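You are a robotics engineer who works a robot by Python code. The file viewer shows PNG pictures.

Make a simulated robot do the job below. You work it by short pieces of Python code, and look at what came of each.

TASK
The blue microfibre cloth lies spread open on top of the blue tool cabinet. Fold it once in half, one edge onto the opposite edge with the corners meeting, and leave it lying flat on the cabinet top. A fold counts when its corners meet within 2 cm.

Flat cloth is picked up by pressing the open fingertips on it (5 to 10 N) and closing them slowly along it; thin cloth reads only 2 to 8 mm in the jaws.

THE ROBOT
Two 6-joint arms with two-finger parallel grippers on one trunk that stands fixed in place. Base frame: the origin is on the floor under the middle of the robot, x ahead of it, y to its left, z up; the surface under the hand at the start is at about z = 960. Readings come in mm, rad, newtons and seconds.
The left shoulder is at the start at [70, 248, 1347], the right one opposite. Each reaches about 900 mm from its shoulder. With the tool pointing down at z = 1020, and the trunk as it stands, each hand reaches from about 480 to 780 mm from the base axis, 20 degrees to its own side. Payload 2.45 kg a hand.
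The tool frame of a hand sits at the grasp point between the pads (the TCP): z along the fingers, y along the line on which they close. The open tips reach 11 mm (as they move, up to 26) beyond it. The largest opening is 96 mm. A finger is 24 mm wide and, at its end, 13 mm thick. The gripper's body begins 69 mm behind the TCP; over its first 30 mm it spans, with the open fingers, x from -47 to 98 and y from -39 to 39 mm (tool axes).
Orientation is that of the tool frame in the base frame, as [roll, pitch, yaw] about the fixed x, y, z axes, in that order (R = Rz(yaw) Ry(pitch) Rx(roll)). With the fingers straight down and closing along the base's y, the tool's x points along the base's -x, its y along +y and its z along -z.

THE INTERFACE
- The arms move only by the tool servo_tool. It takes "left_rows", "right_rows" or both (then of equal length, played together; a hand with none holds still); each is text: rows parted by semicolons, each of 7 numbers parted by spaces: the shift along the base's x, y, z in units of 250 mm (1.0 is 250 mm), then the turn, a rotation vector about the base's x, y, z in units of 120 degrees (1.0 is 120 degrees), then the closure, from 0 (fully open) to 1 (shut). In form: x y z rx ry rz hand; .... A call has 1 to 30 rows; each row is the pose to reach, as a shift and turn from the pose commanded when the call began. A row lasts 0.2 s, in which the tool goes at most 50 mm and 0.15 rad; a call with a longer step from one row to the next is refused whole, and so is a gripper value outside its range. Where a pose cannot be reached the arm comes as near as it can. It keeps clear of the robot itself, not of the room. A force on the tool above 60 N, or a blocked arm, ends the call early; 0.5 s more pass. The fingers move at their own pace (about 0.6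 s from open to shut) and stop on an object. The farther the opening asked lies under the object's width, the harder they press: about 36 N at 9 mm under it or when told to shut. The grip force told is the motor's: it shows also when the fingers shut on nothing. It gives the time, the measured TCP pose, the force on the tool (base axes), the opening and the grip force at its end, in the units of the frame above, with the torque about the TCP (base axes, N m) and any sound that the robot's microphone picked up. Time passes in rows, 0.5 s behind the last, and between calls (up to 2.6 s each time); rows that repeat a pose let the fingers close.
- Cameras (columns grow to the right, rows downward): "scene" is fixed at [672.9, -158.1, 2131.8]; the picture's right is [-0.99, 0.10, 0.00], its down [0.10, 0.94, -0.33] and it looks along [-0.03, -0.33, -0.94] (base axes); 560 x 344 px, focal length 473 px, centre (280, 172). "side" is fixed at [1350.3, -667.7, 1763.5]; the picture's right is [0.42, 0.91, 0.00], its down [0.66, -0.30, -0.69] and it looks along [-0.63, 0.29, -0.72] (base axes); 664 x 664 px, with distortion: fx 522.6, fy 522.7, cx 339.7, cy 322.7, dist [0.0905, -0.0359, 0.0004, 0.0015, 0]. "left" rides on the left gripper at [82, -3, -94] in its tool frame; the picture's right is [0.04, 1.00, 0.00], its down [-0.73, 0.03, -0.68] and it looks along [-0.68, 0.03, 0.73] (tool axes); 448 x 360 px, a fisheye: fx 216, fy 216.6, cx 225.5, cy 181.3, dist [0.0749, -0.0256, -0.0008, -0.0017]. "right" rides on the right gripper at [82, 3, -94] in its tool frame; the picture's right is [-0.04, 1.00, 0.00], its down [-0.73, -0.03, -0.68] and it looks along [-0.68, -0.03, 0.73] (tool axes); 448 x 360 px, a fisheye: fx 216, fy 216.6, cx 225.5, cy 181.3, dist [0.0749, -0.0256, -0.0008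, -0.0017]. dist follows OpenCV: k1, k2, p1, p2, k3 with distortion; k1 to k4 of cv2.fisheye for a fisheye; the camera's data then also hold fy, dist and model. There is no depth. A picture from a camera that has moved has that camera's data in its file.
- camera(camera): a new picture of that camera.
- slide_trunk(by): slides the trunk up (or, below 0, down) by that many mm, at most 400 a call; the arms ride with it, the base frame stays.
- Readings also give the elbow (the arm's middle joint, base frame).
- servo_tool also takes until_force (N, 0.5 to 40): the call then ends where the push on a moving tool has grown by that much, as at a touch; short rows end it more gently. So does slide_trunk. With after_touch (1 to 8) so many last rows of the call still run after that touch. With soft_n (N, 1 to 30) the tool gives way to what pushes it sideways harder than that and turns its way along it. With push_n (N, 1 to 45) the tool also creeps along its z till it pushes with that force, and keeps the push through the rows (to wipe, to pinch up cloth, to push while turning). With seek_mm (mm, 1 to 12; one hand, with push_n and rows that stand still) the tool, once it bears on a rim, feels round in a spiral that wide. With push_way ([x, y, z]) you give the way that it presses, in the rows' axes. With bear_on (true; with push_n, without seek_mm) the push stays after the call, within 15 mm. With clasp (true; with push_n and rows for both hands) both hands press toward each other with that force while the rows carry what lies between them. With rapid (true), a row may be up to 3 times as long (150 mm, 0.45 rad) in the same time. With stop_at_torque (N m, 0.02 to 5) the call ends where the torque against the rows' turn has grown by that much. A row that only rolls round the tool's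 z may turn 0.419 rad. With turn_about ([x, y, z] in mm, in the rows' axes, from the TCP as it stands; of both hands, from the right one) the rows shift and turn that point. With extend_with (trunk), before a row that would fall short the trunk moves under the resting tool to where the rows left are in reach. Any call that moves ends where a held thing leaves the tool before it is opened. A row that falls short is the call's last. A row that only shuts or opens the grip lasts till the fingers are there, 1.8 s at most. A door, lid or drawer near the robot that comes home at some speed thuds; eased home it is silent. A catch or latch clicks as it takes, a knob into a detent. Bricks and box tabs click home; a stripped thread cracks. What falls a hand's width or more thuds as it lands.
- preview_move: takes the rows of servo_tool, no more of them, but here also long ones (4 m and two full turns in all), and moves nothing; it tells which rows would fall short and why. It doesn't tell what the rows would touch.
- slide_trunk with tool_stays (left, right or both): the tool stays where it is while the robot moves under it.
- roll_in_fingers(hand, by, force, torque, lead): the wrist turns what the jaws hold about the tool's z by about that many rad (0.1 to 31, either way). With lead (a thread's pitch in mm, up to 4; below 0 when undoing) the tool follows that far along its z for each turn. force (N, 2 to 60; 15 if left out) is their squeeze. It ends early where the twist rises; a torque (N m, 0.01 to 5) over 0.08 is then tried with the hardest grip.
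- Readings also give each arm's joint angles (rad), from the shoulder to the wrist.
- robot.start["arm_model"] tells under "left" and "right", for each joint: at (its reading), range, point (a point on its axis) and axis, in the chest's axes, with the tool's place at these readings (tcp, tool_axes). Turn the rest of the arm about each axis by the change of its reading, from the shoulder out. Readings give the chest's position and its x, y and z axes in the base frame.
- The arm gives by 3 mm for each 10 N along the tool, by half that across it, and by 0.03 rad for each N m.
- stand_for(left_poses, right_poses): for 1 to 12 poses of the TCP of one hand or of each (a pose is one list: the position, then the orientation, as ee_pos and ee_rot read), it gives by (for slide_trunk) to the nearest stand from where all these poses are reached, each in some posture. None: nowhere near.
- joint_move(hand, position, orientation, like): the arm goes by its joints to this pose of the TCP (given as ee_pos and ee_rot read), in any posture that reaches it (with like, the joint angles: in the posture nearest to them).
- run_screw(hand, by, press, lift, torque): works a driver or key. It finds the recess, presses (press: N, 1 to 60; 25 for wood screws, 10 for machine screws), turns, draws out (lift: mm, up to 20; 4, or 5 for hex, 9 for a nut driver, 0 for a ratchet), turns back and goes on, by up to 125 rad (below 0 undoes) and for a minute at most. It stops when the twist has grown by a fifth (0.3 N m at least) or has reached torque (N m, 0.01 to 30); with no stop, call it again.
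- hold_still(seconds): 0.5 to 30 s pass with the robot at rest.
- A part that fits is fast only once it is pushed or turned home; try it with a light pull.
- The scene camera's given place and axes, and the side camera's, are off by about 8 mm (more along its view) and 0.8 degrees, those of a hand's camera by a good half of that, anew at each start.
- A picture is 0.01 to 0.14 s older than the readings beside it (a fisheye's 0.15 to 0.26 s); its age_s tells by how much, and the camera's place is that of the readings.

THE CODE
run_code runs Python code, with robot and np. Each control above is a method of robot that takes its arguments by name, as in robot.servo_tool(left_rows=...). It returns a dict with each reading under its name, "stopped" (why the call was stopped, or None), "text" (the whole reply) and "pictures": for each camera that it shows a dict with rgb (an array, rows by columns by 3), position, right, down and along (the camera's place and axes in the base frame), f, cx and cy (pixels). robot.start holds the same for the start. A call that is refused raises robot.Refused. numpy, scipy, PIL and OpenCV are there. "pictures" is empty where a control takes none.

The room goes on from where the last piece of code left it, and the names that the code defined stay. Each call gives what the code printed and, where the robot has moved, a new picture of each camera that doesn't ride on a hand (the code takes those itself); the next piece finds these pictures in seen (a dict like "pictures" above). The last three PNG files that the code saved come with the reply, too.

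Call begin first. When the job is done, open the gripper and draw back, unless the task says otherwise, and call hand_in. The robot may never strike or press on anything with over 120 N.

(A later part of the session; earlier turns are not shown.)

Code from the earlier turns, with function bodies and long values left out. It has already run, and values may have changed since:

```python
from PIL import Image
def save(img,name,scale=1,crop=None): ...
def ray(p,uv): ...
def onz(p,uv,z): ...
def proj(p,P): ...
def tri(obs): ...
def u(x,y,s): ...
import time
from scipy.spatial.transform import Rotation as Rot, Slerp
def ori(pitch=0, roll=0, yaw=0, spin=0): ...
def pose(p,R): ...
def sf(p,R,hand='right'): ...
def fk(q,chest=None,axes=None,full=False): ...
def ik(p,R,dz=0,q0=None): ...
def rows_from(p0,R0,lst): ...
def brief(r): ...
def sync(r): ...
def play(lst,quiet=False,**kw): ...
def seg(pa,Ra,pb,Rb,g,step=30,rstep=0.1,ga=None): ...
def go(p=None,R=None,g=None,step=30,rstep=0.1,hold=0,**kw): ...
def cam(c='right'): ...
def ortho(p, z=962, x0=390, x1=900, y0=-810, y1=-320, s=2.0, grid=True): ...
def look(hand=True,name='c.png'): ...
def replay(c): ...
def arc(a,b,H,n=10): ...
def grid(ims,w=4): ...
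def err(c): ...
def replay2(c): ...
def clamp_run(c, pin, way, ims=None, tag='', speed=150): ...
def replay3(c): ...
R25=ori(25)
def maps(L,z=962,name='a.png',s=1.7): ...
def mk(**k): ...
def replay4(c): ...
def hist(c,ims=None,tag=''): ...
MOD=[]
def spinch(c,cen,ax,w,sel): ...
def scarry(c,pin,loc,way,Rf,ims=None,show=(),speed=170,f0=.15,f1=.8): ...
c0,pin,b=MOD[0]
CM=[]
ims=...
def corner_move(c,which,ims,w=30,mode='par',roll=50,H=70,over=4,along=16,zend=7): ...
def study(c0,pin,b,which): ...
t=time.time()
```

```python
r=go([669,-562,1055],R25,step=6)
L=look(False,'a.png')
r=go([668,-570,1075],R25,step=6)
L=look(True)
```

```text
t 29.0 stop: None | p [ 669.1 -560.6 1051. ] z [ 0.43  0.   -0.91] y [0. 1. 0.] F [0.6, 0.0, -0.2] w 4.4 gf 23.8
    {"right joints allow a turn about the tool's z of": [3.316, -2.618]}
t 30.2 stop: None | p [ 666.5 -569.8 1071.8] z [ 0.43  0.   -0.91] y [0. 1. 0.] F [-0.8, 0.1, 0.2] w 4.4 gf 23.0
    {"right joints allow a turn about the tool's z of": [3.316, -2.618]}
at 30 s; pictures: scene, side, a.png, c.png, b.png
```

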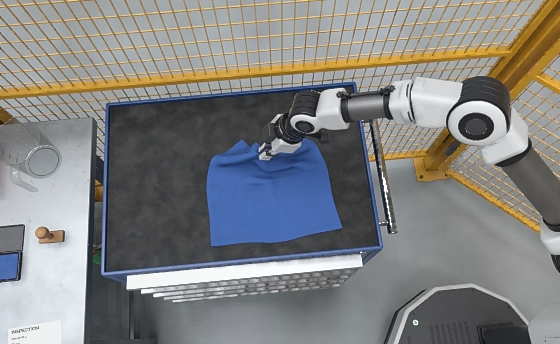

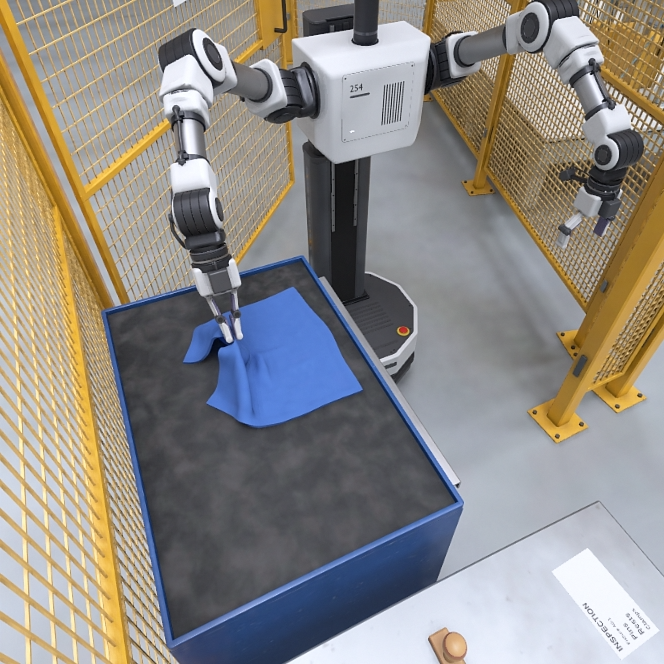

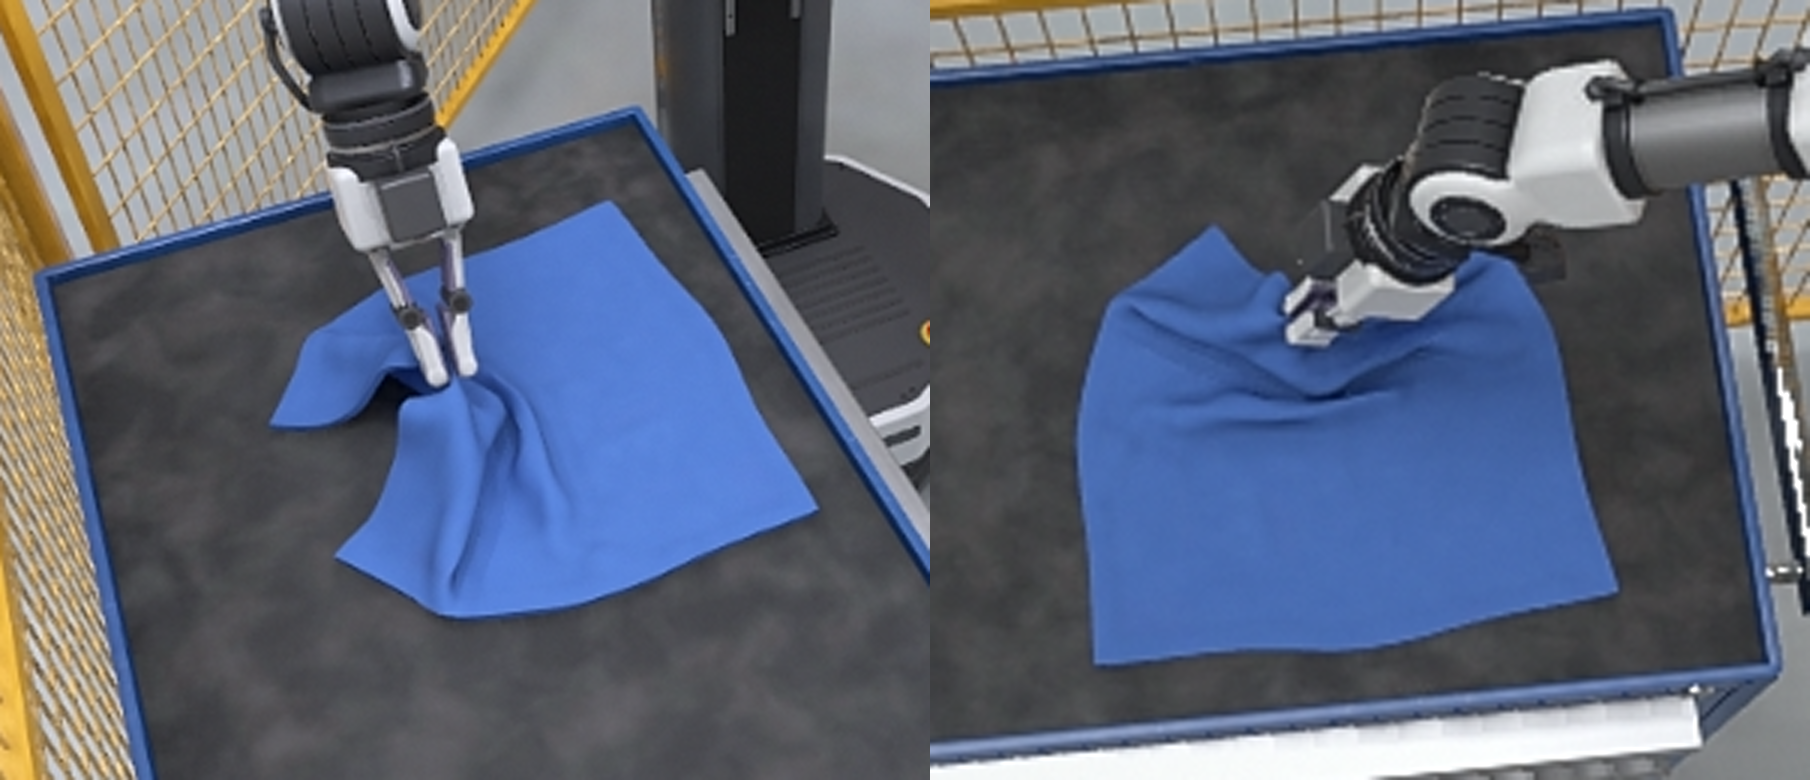

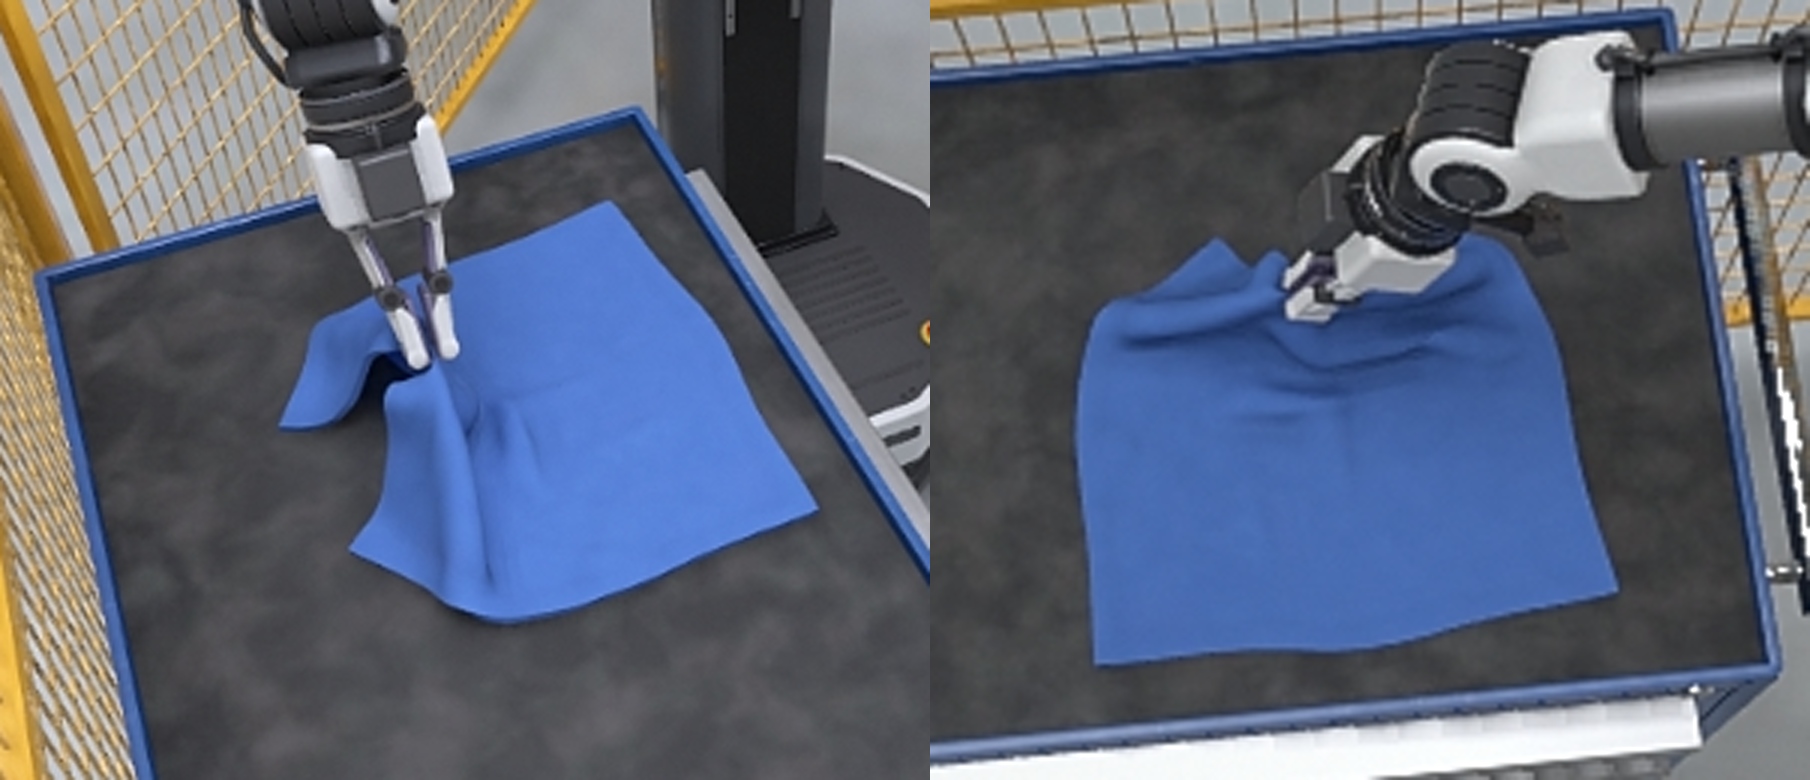

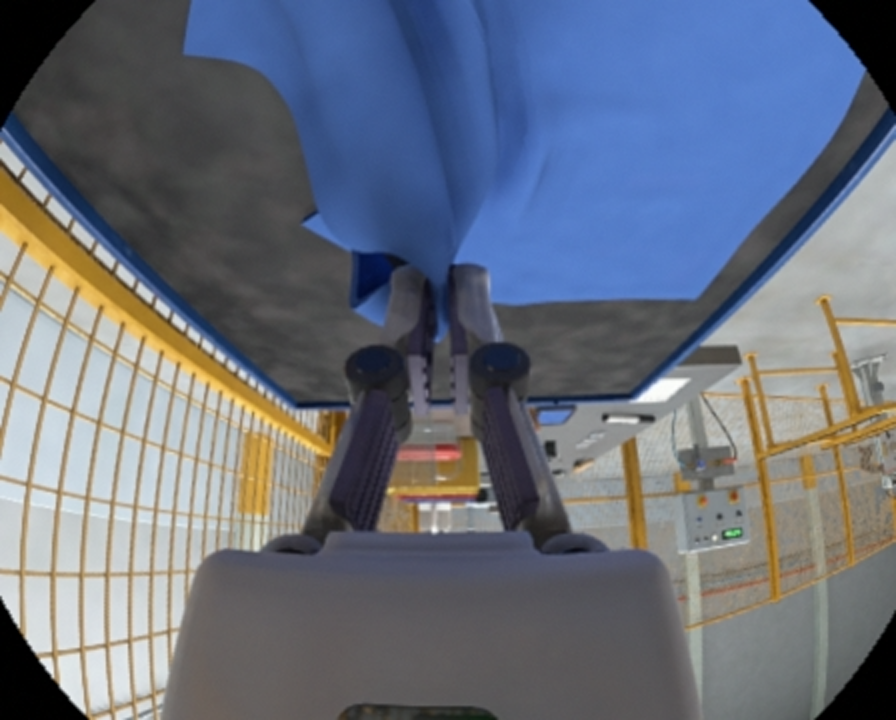

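```python
r=go([668,-573,1086],R25,step=5,hold=1)
L=look(False,'a.png')
r=go([667,-540,1084],R25,step=6,quiet=True)
r=go([665,-505,1072],R25,step=6)
L=look(True)
```

```text
t 31.3 stop: None | p [ 667.3 -573.4 1082.5] z [ 0.43  0.   -0.91] y [0. 1. 0.] F [-0.5, 0.5, -1.0] w 4.4 gf 23.7
    {"right joints allow a turn about the tool's z of": [3.316, -2.618]}
t 34.9 stop: None | p [ 666.  -504.3 1070. ] z [ 0.43  0.   -0.91] y [0. 1. 0.] F [0.5, -0.2, 0.2] w 4.4 gf 23.7
    {"right joints allow a turn about the tool's z of": [3.142, -2.793]}
at 35 s; pictures: scene, side, a.png, c.png, b.png
```

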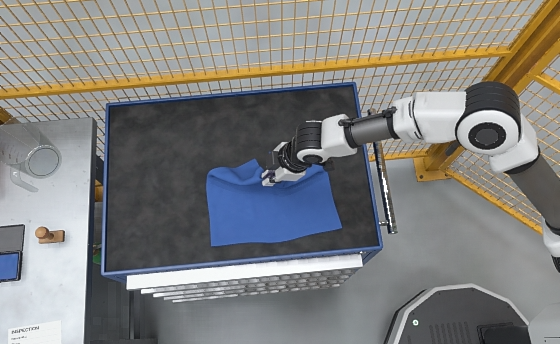

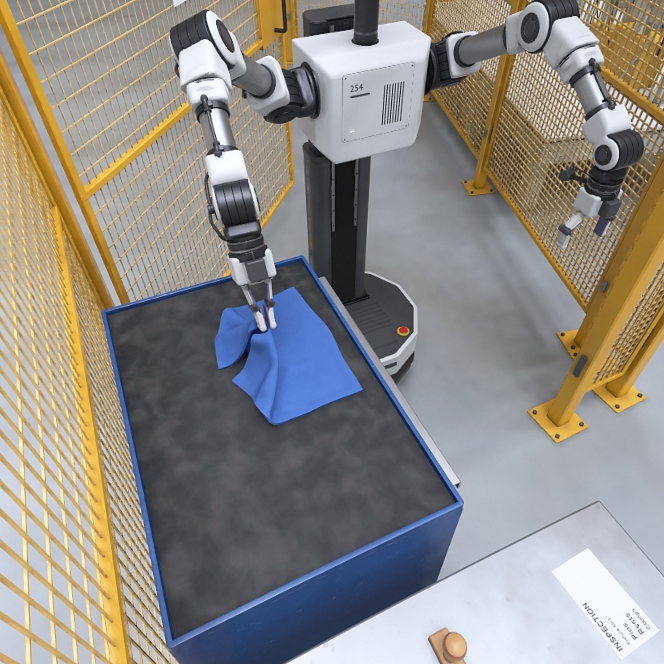

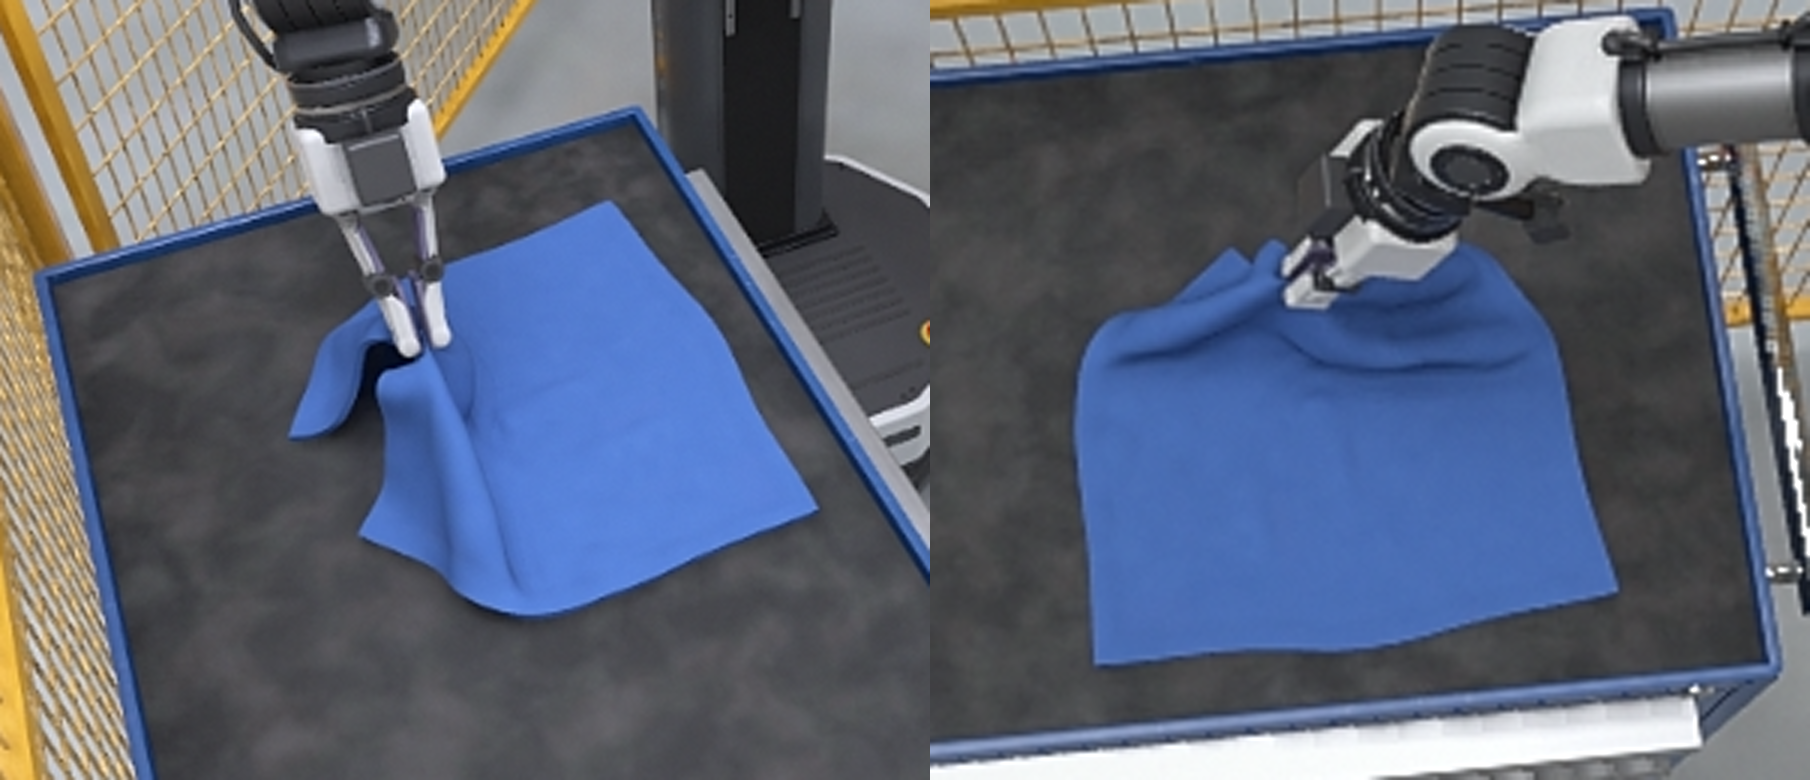

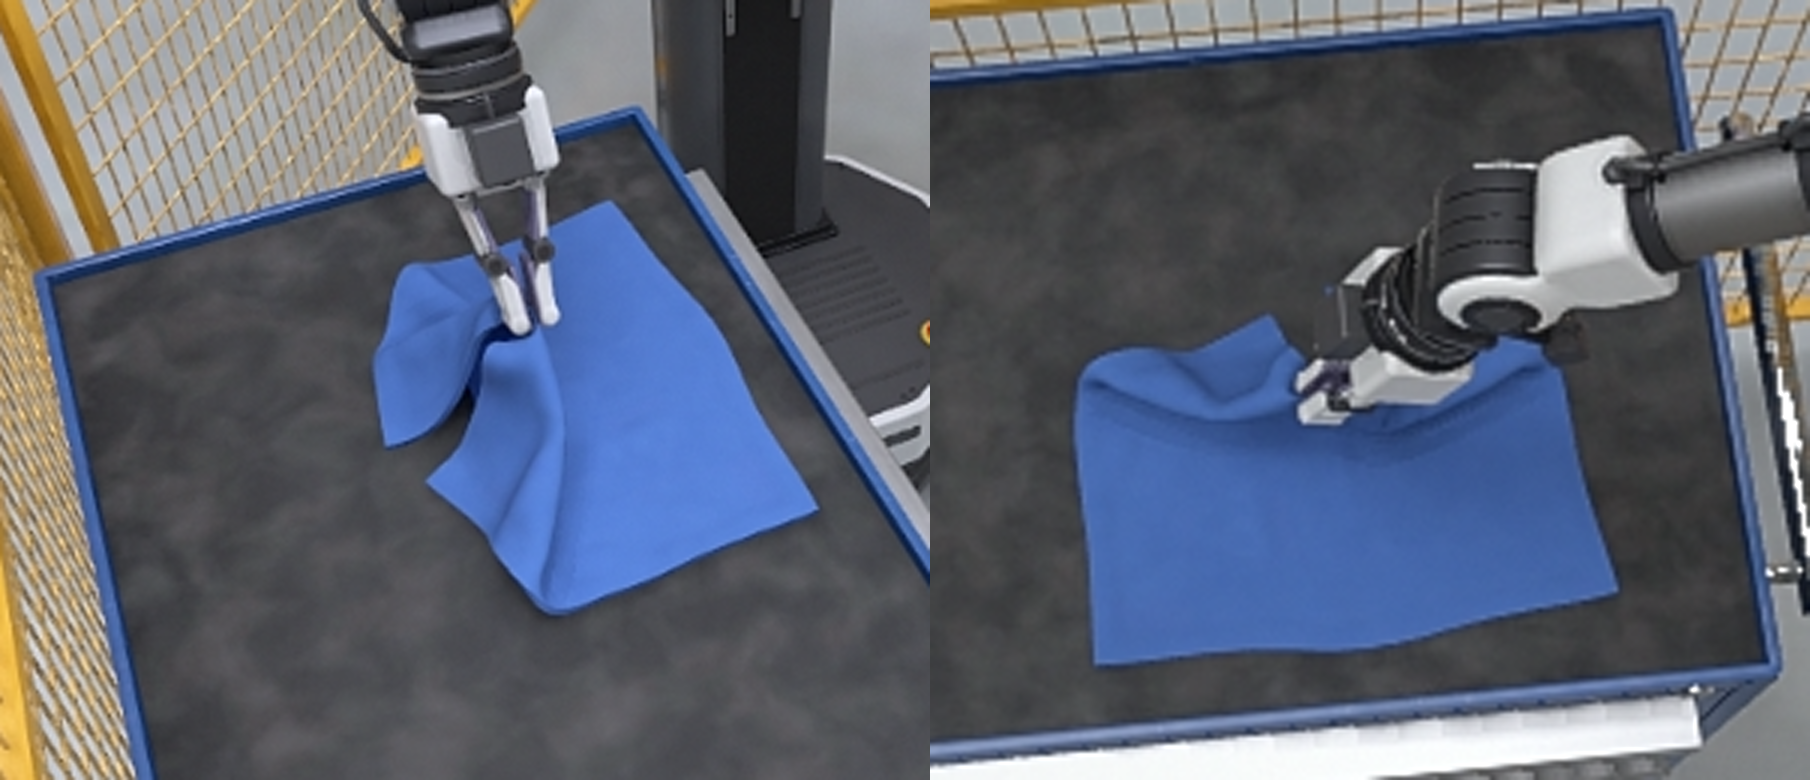

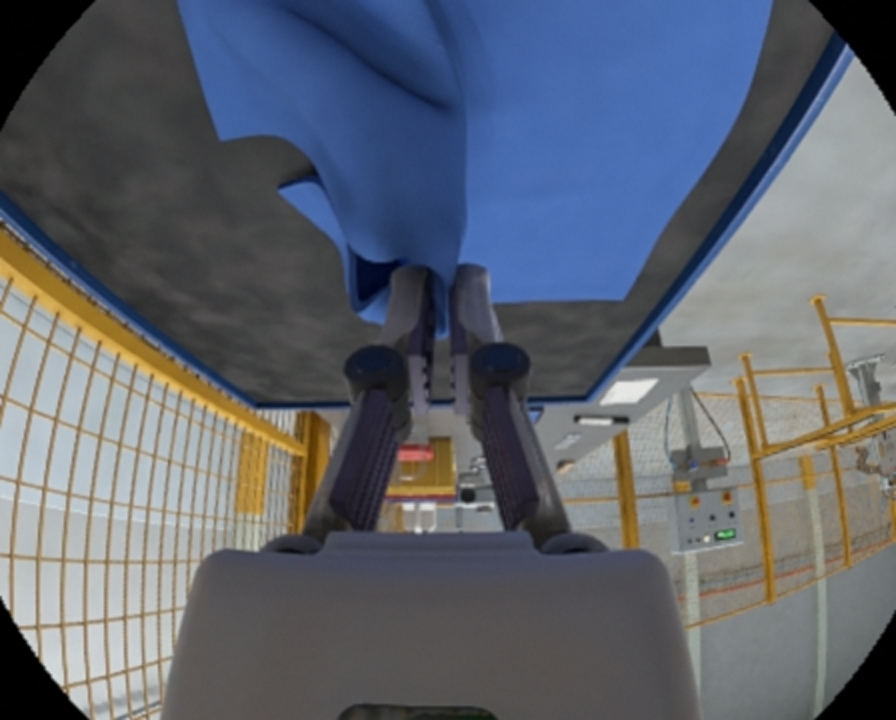

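```python
r=go([664,-485,1050],R25,step=5,quiet=True)
r=go([663,-470,1026],R25,step=5)
L=look(True);maps(L)
```

```text
t 38.0 stop: None | p [ 663.1 -469.4 1023.2] z [ 0.43  0.   -0.91] y [0. 1. 0.] F [0.3, 0.4, 0.4] w 4.4 gf 23.9
    {"right joints allow a turn about the tool's z of": [3.142, -2.793]}
at 38 s; pictures: scene, side, c.png, b.png, a.png
```

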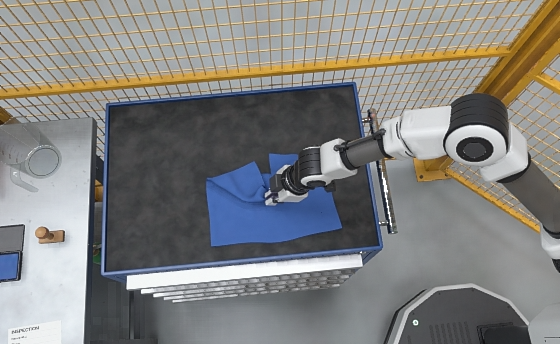

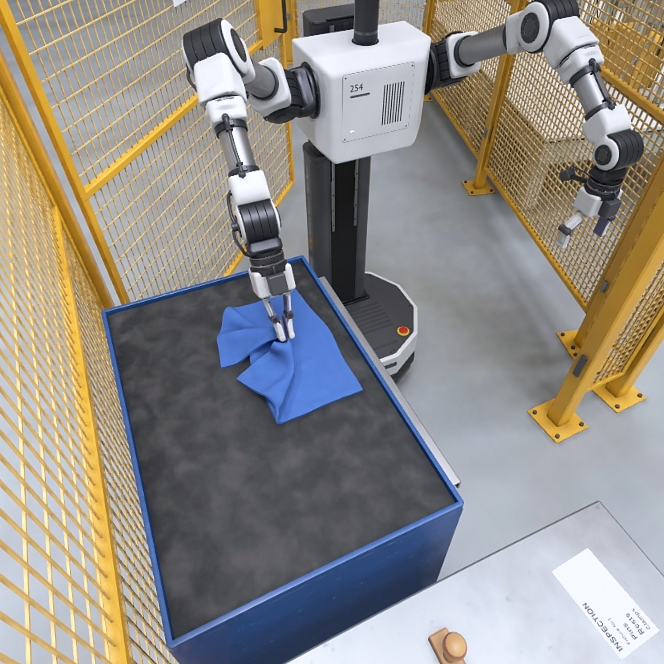

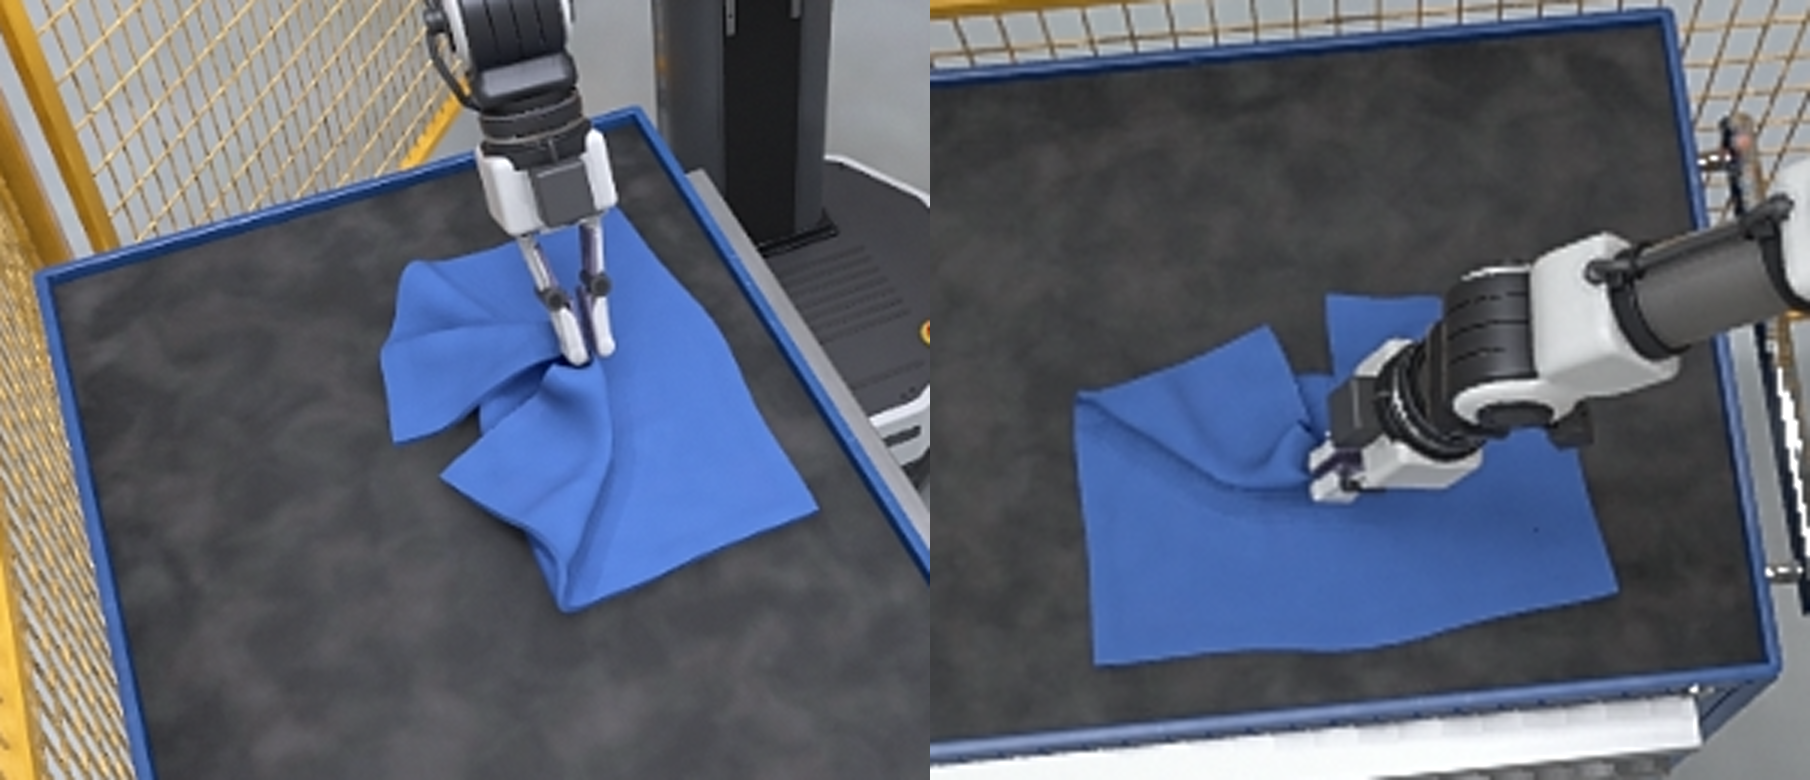

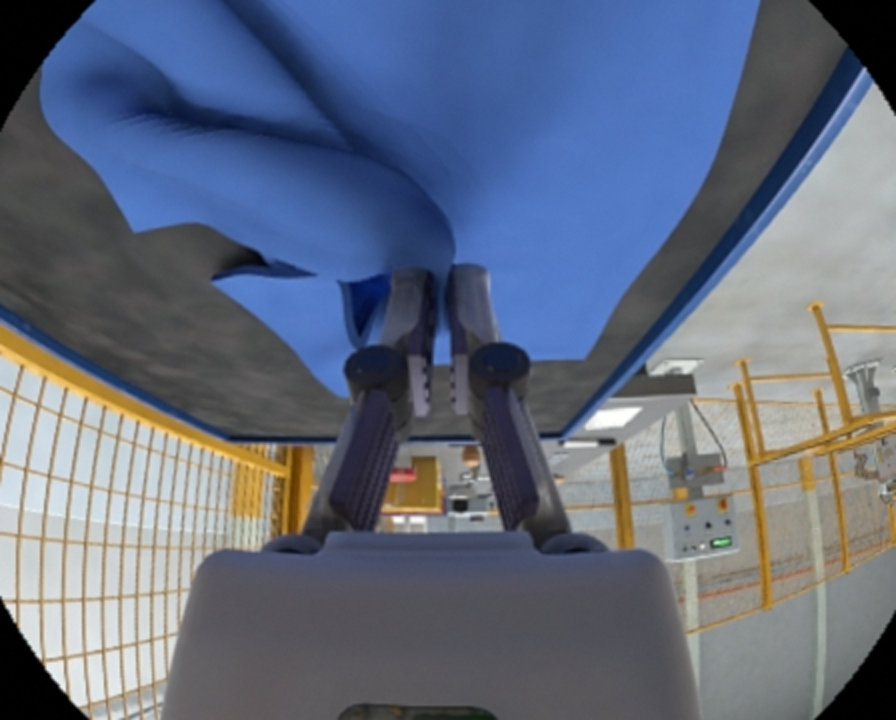

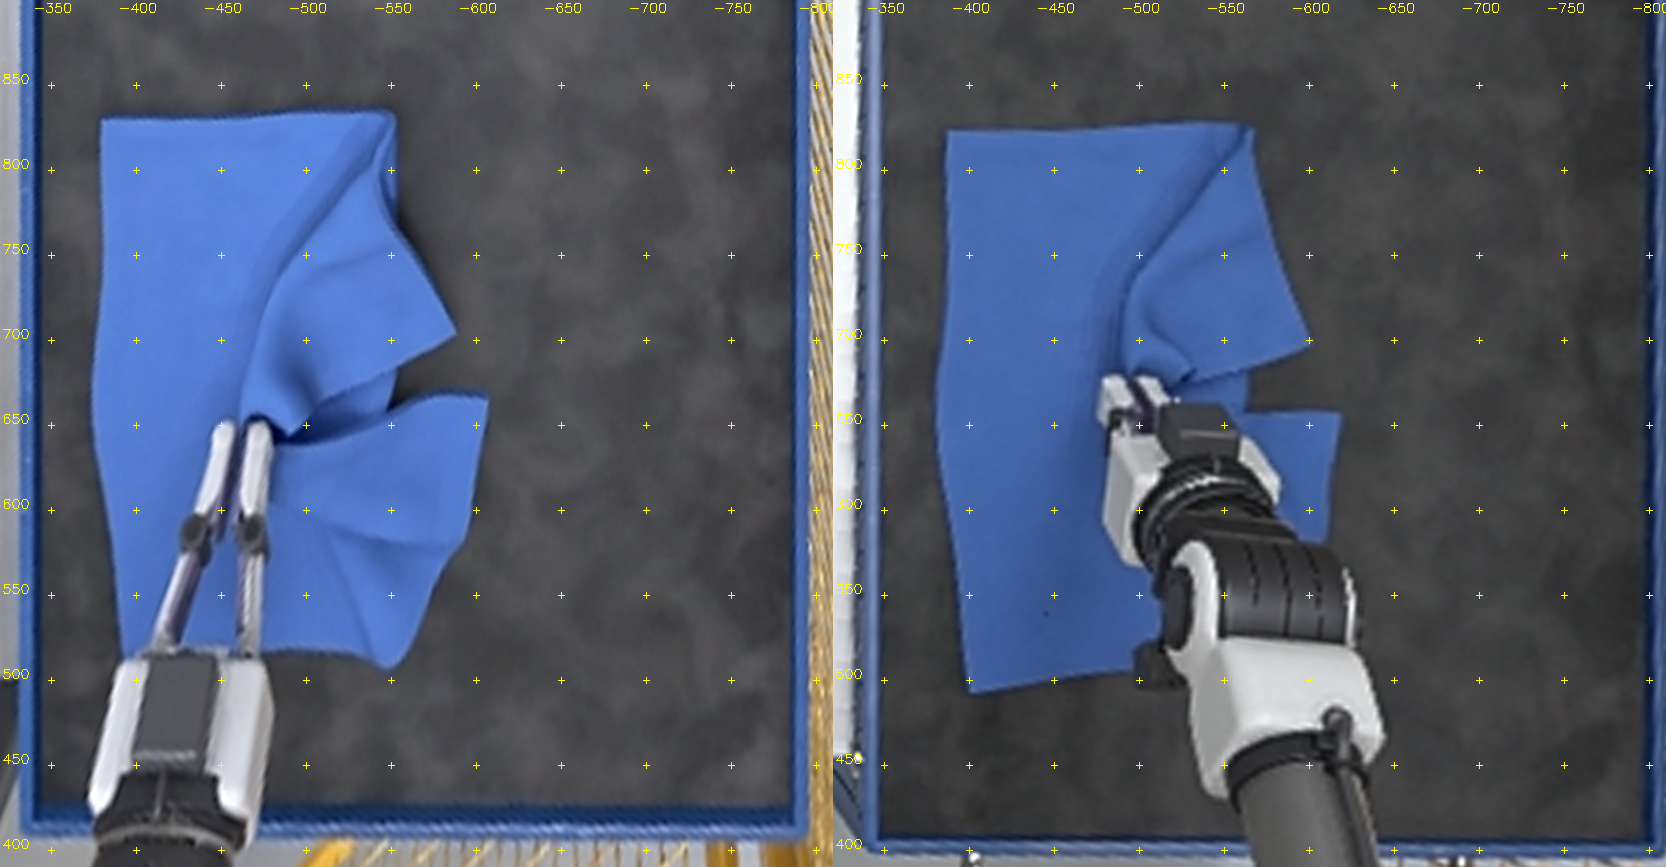

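```python
r=go([663,-471,1002],R25,step=3,until_force=2)
L=look(False,'d.png')
r=go(g=0.78,hold=3)
L=look(True)
```

```text
t 40.7 stop: None | p [ 663.7 -469.8  999.9] z [ 0.43  0.   -0.91] y [0.   1.   0.01] F [0.4, -0.7, 1.6] w 4.4 gf 24.0
    {"right joints allow a turn about the tool's z of": [3.142, -2.793]}
t 41.9 stop: None | p [ 663.5 -469.7  999.5] z [ 0.42 -0.   -0.91] y [0. 1. 0.] F [0.6, -0.7, 0.5] w 21.5 gf 0.2
    {'left_mean force': [0.1, 0.07, 0.25], 'right_mean force': [0.0, 0.41, 0.42], "right joints allow a turn about the tool's z of": [3.142, -2.793]}
at 42 s; pictures: scene, side, d.png, c.png, b.png
```

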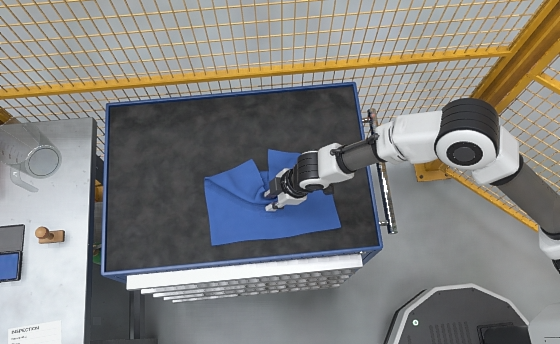

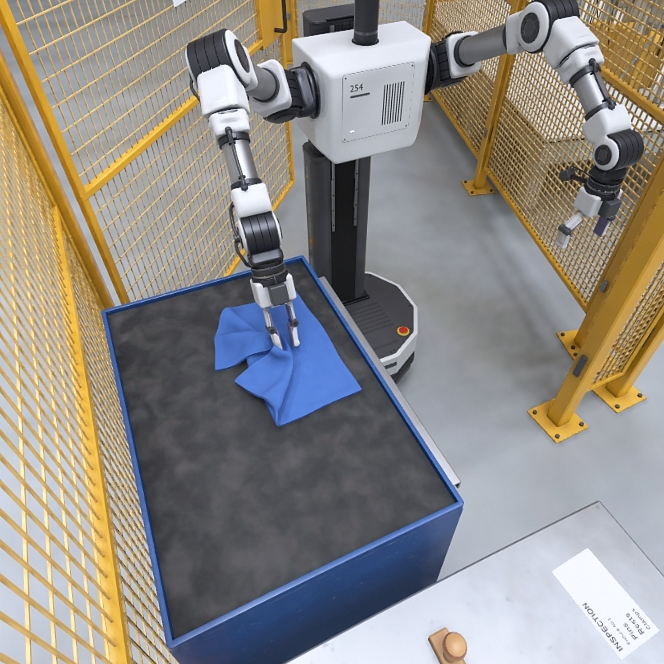

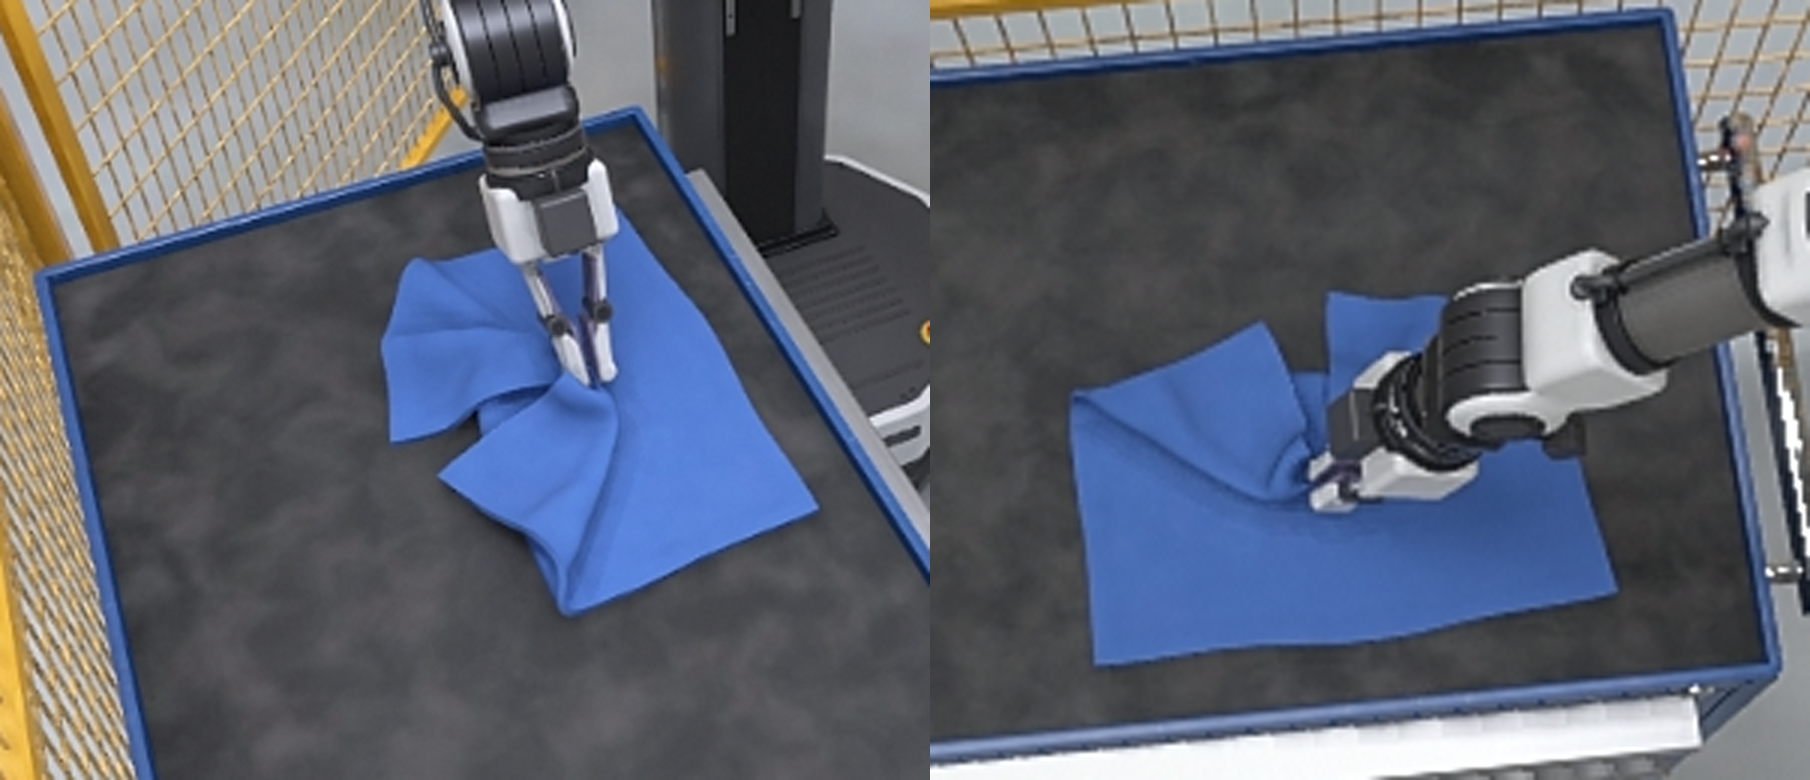

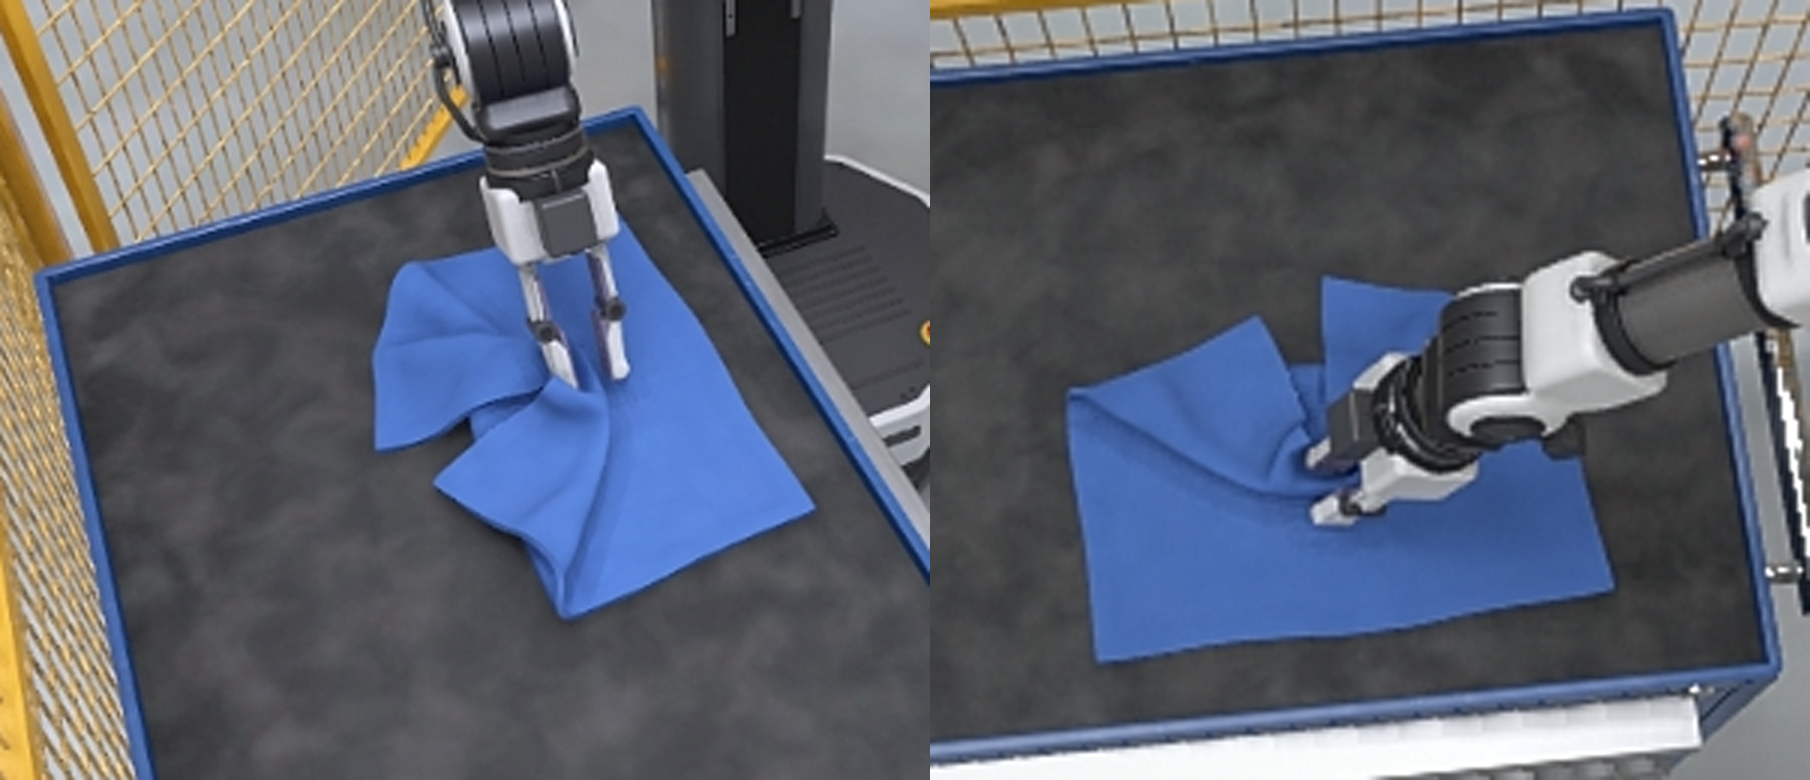

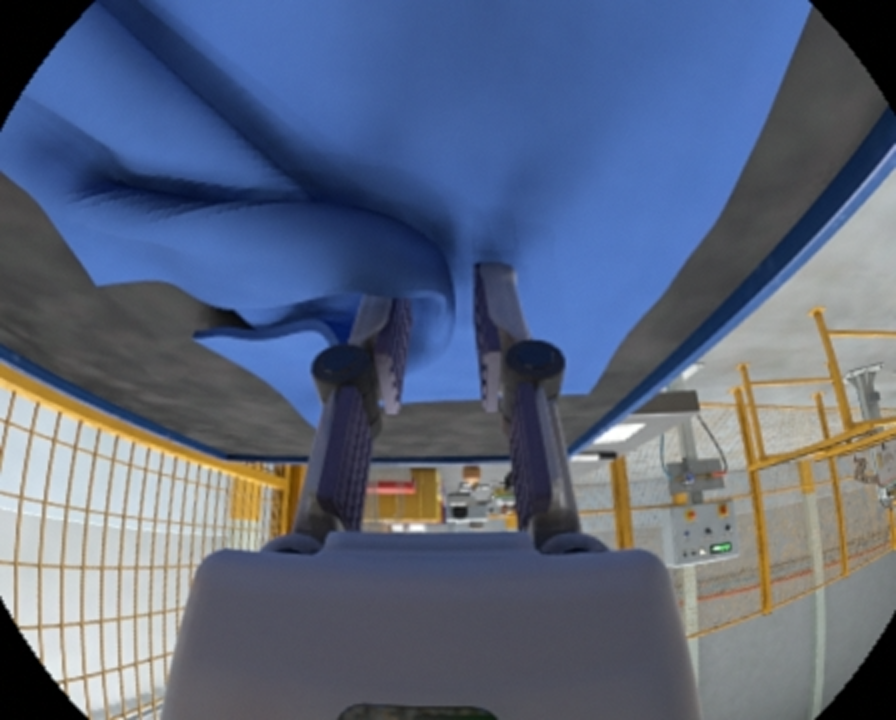

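```python
r=go([658,-470,1035],R25,step=5,quiet=True)
L=look(False,'d.png')
r=go([610,-520,1130],ori(5),g=0.0,step=20)
L=look(True);
Image.fromarray(np.hstack([ortho(L['side'],s=1.5),ortho(L['right'],s=1.5),ortho(L['scene'],s=1.5)])).save('a.png')
```

```text
t 45.5 stop: None | p [ 609.4 -519.4 1128.2] z [ 0.09  0.   -1.  ] y [-0.  1.  0.] F [-1.5, -0.8, -0.5] w 95.4 gf 0.1
    {"right joints allow a turn about the tool's z of": [3.142, -2.793]}
at 46 s; pictures: scene, side, d.png, c.png, b.png
```

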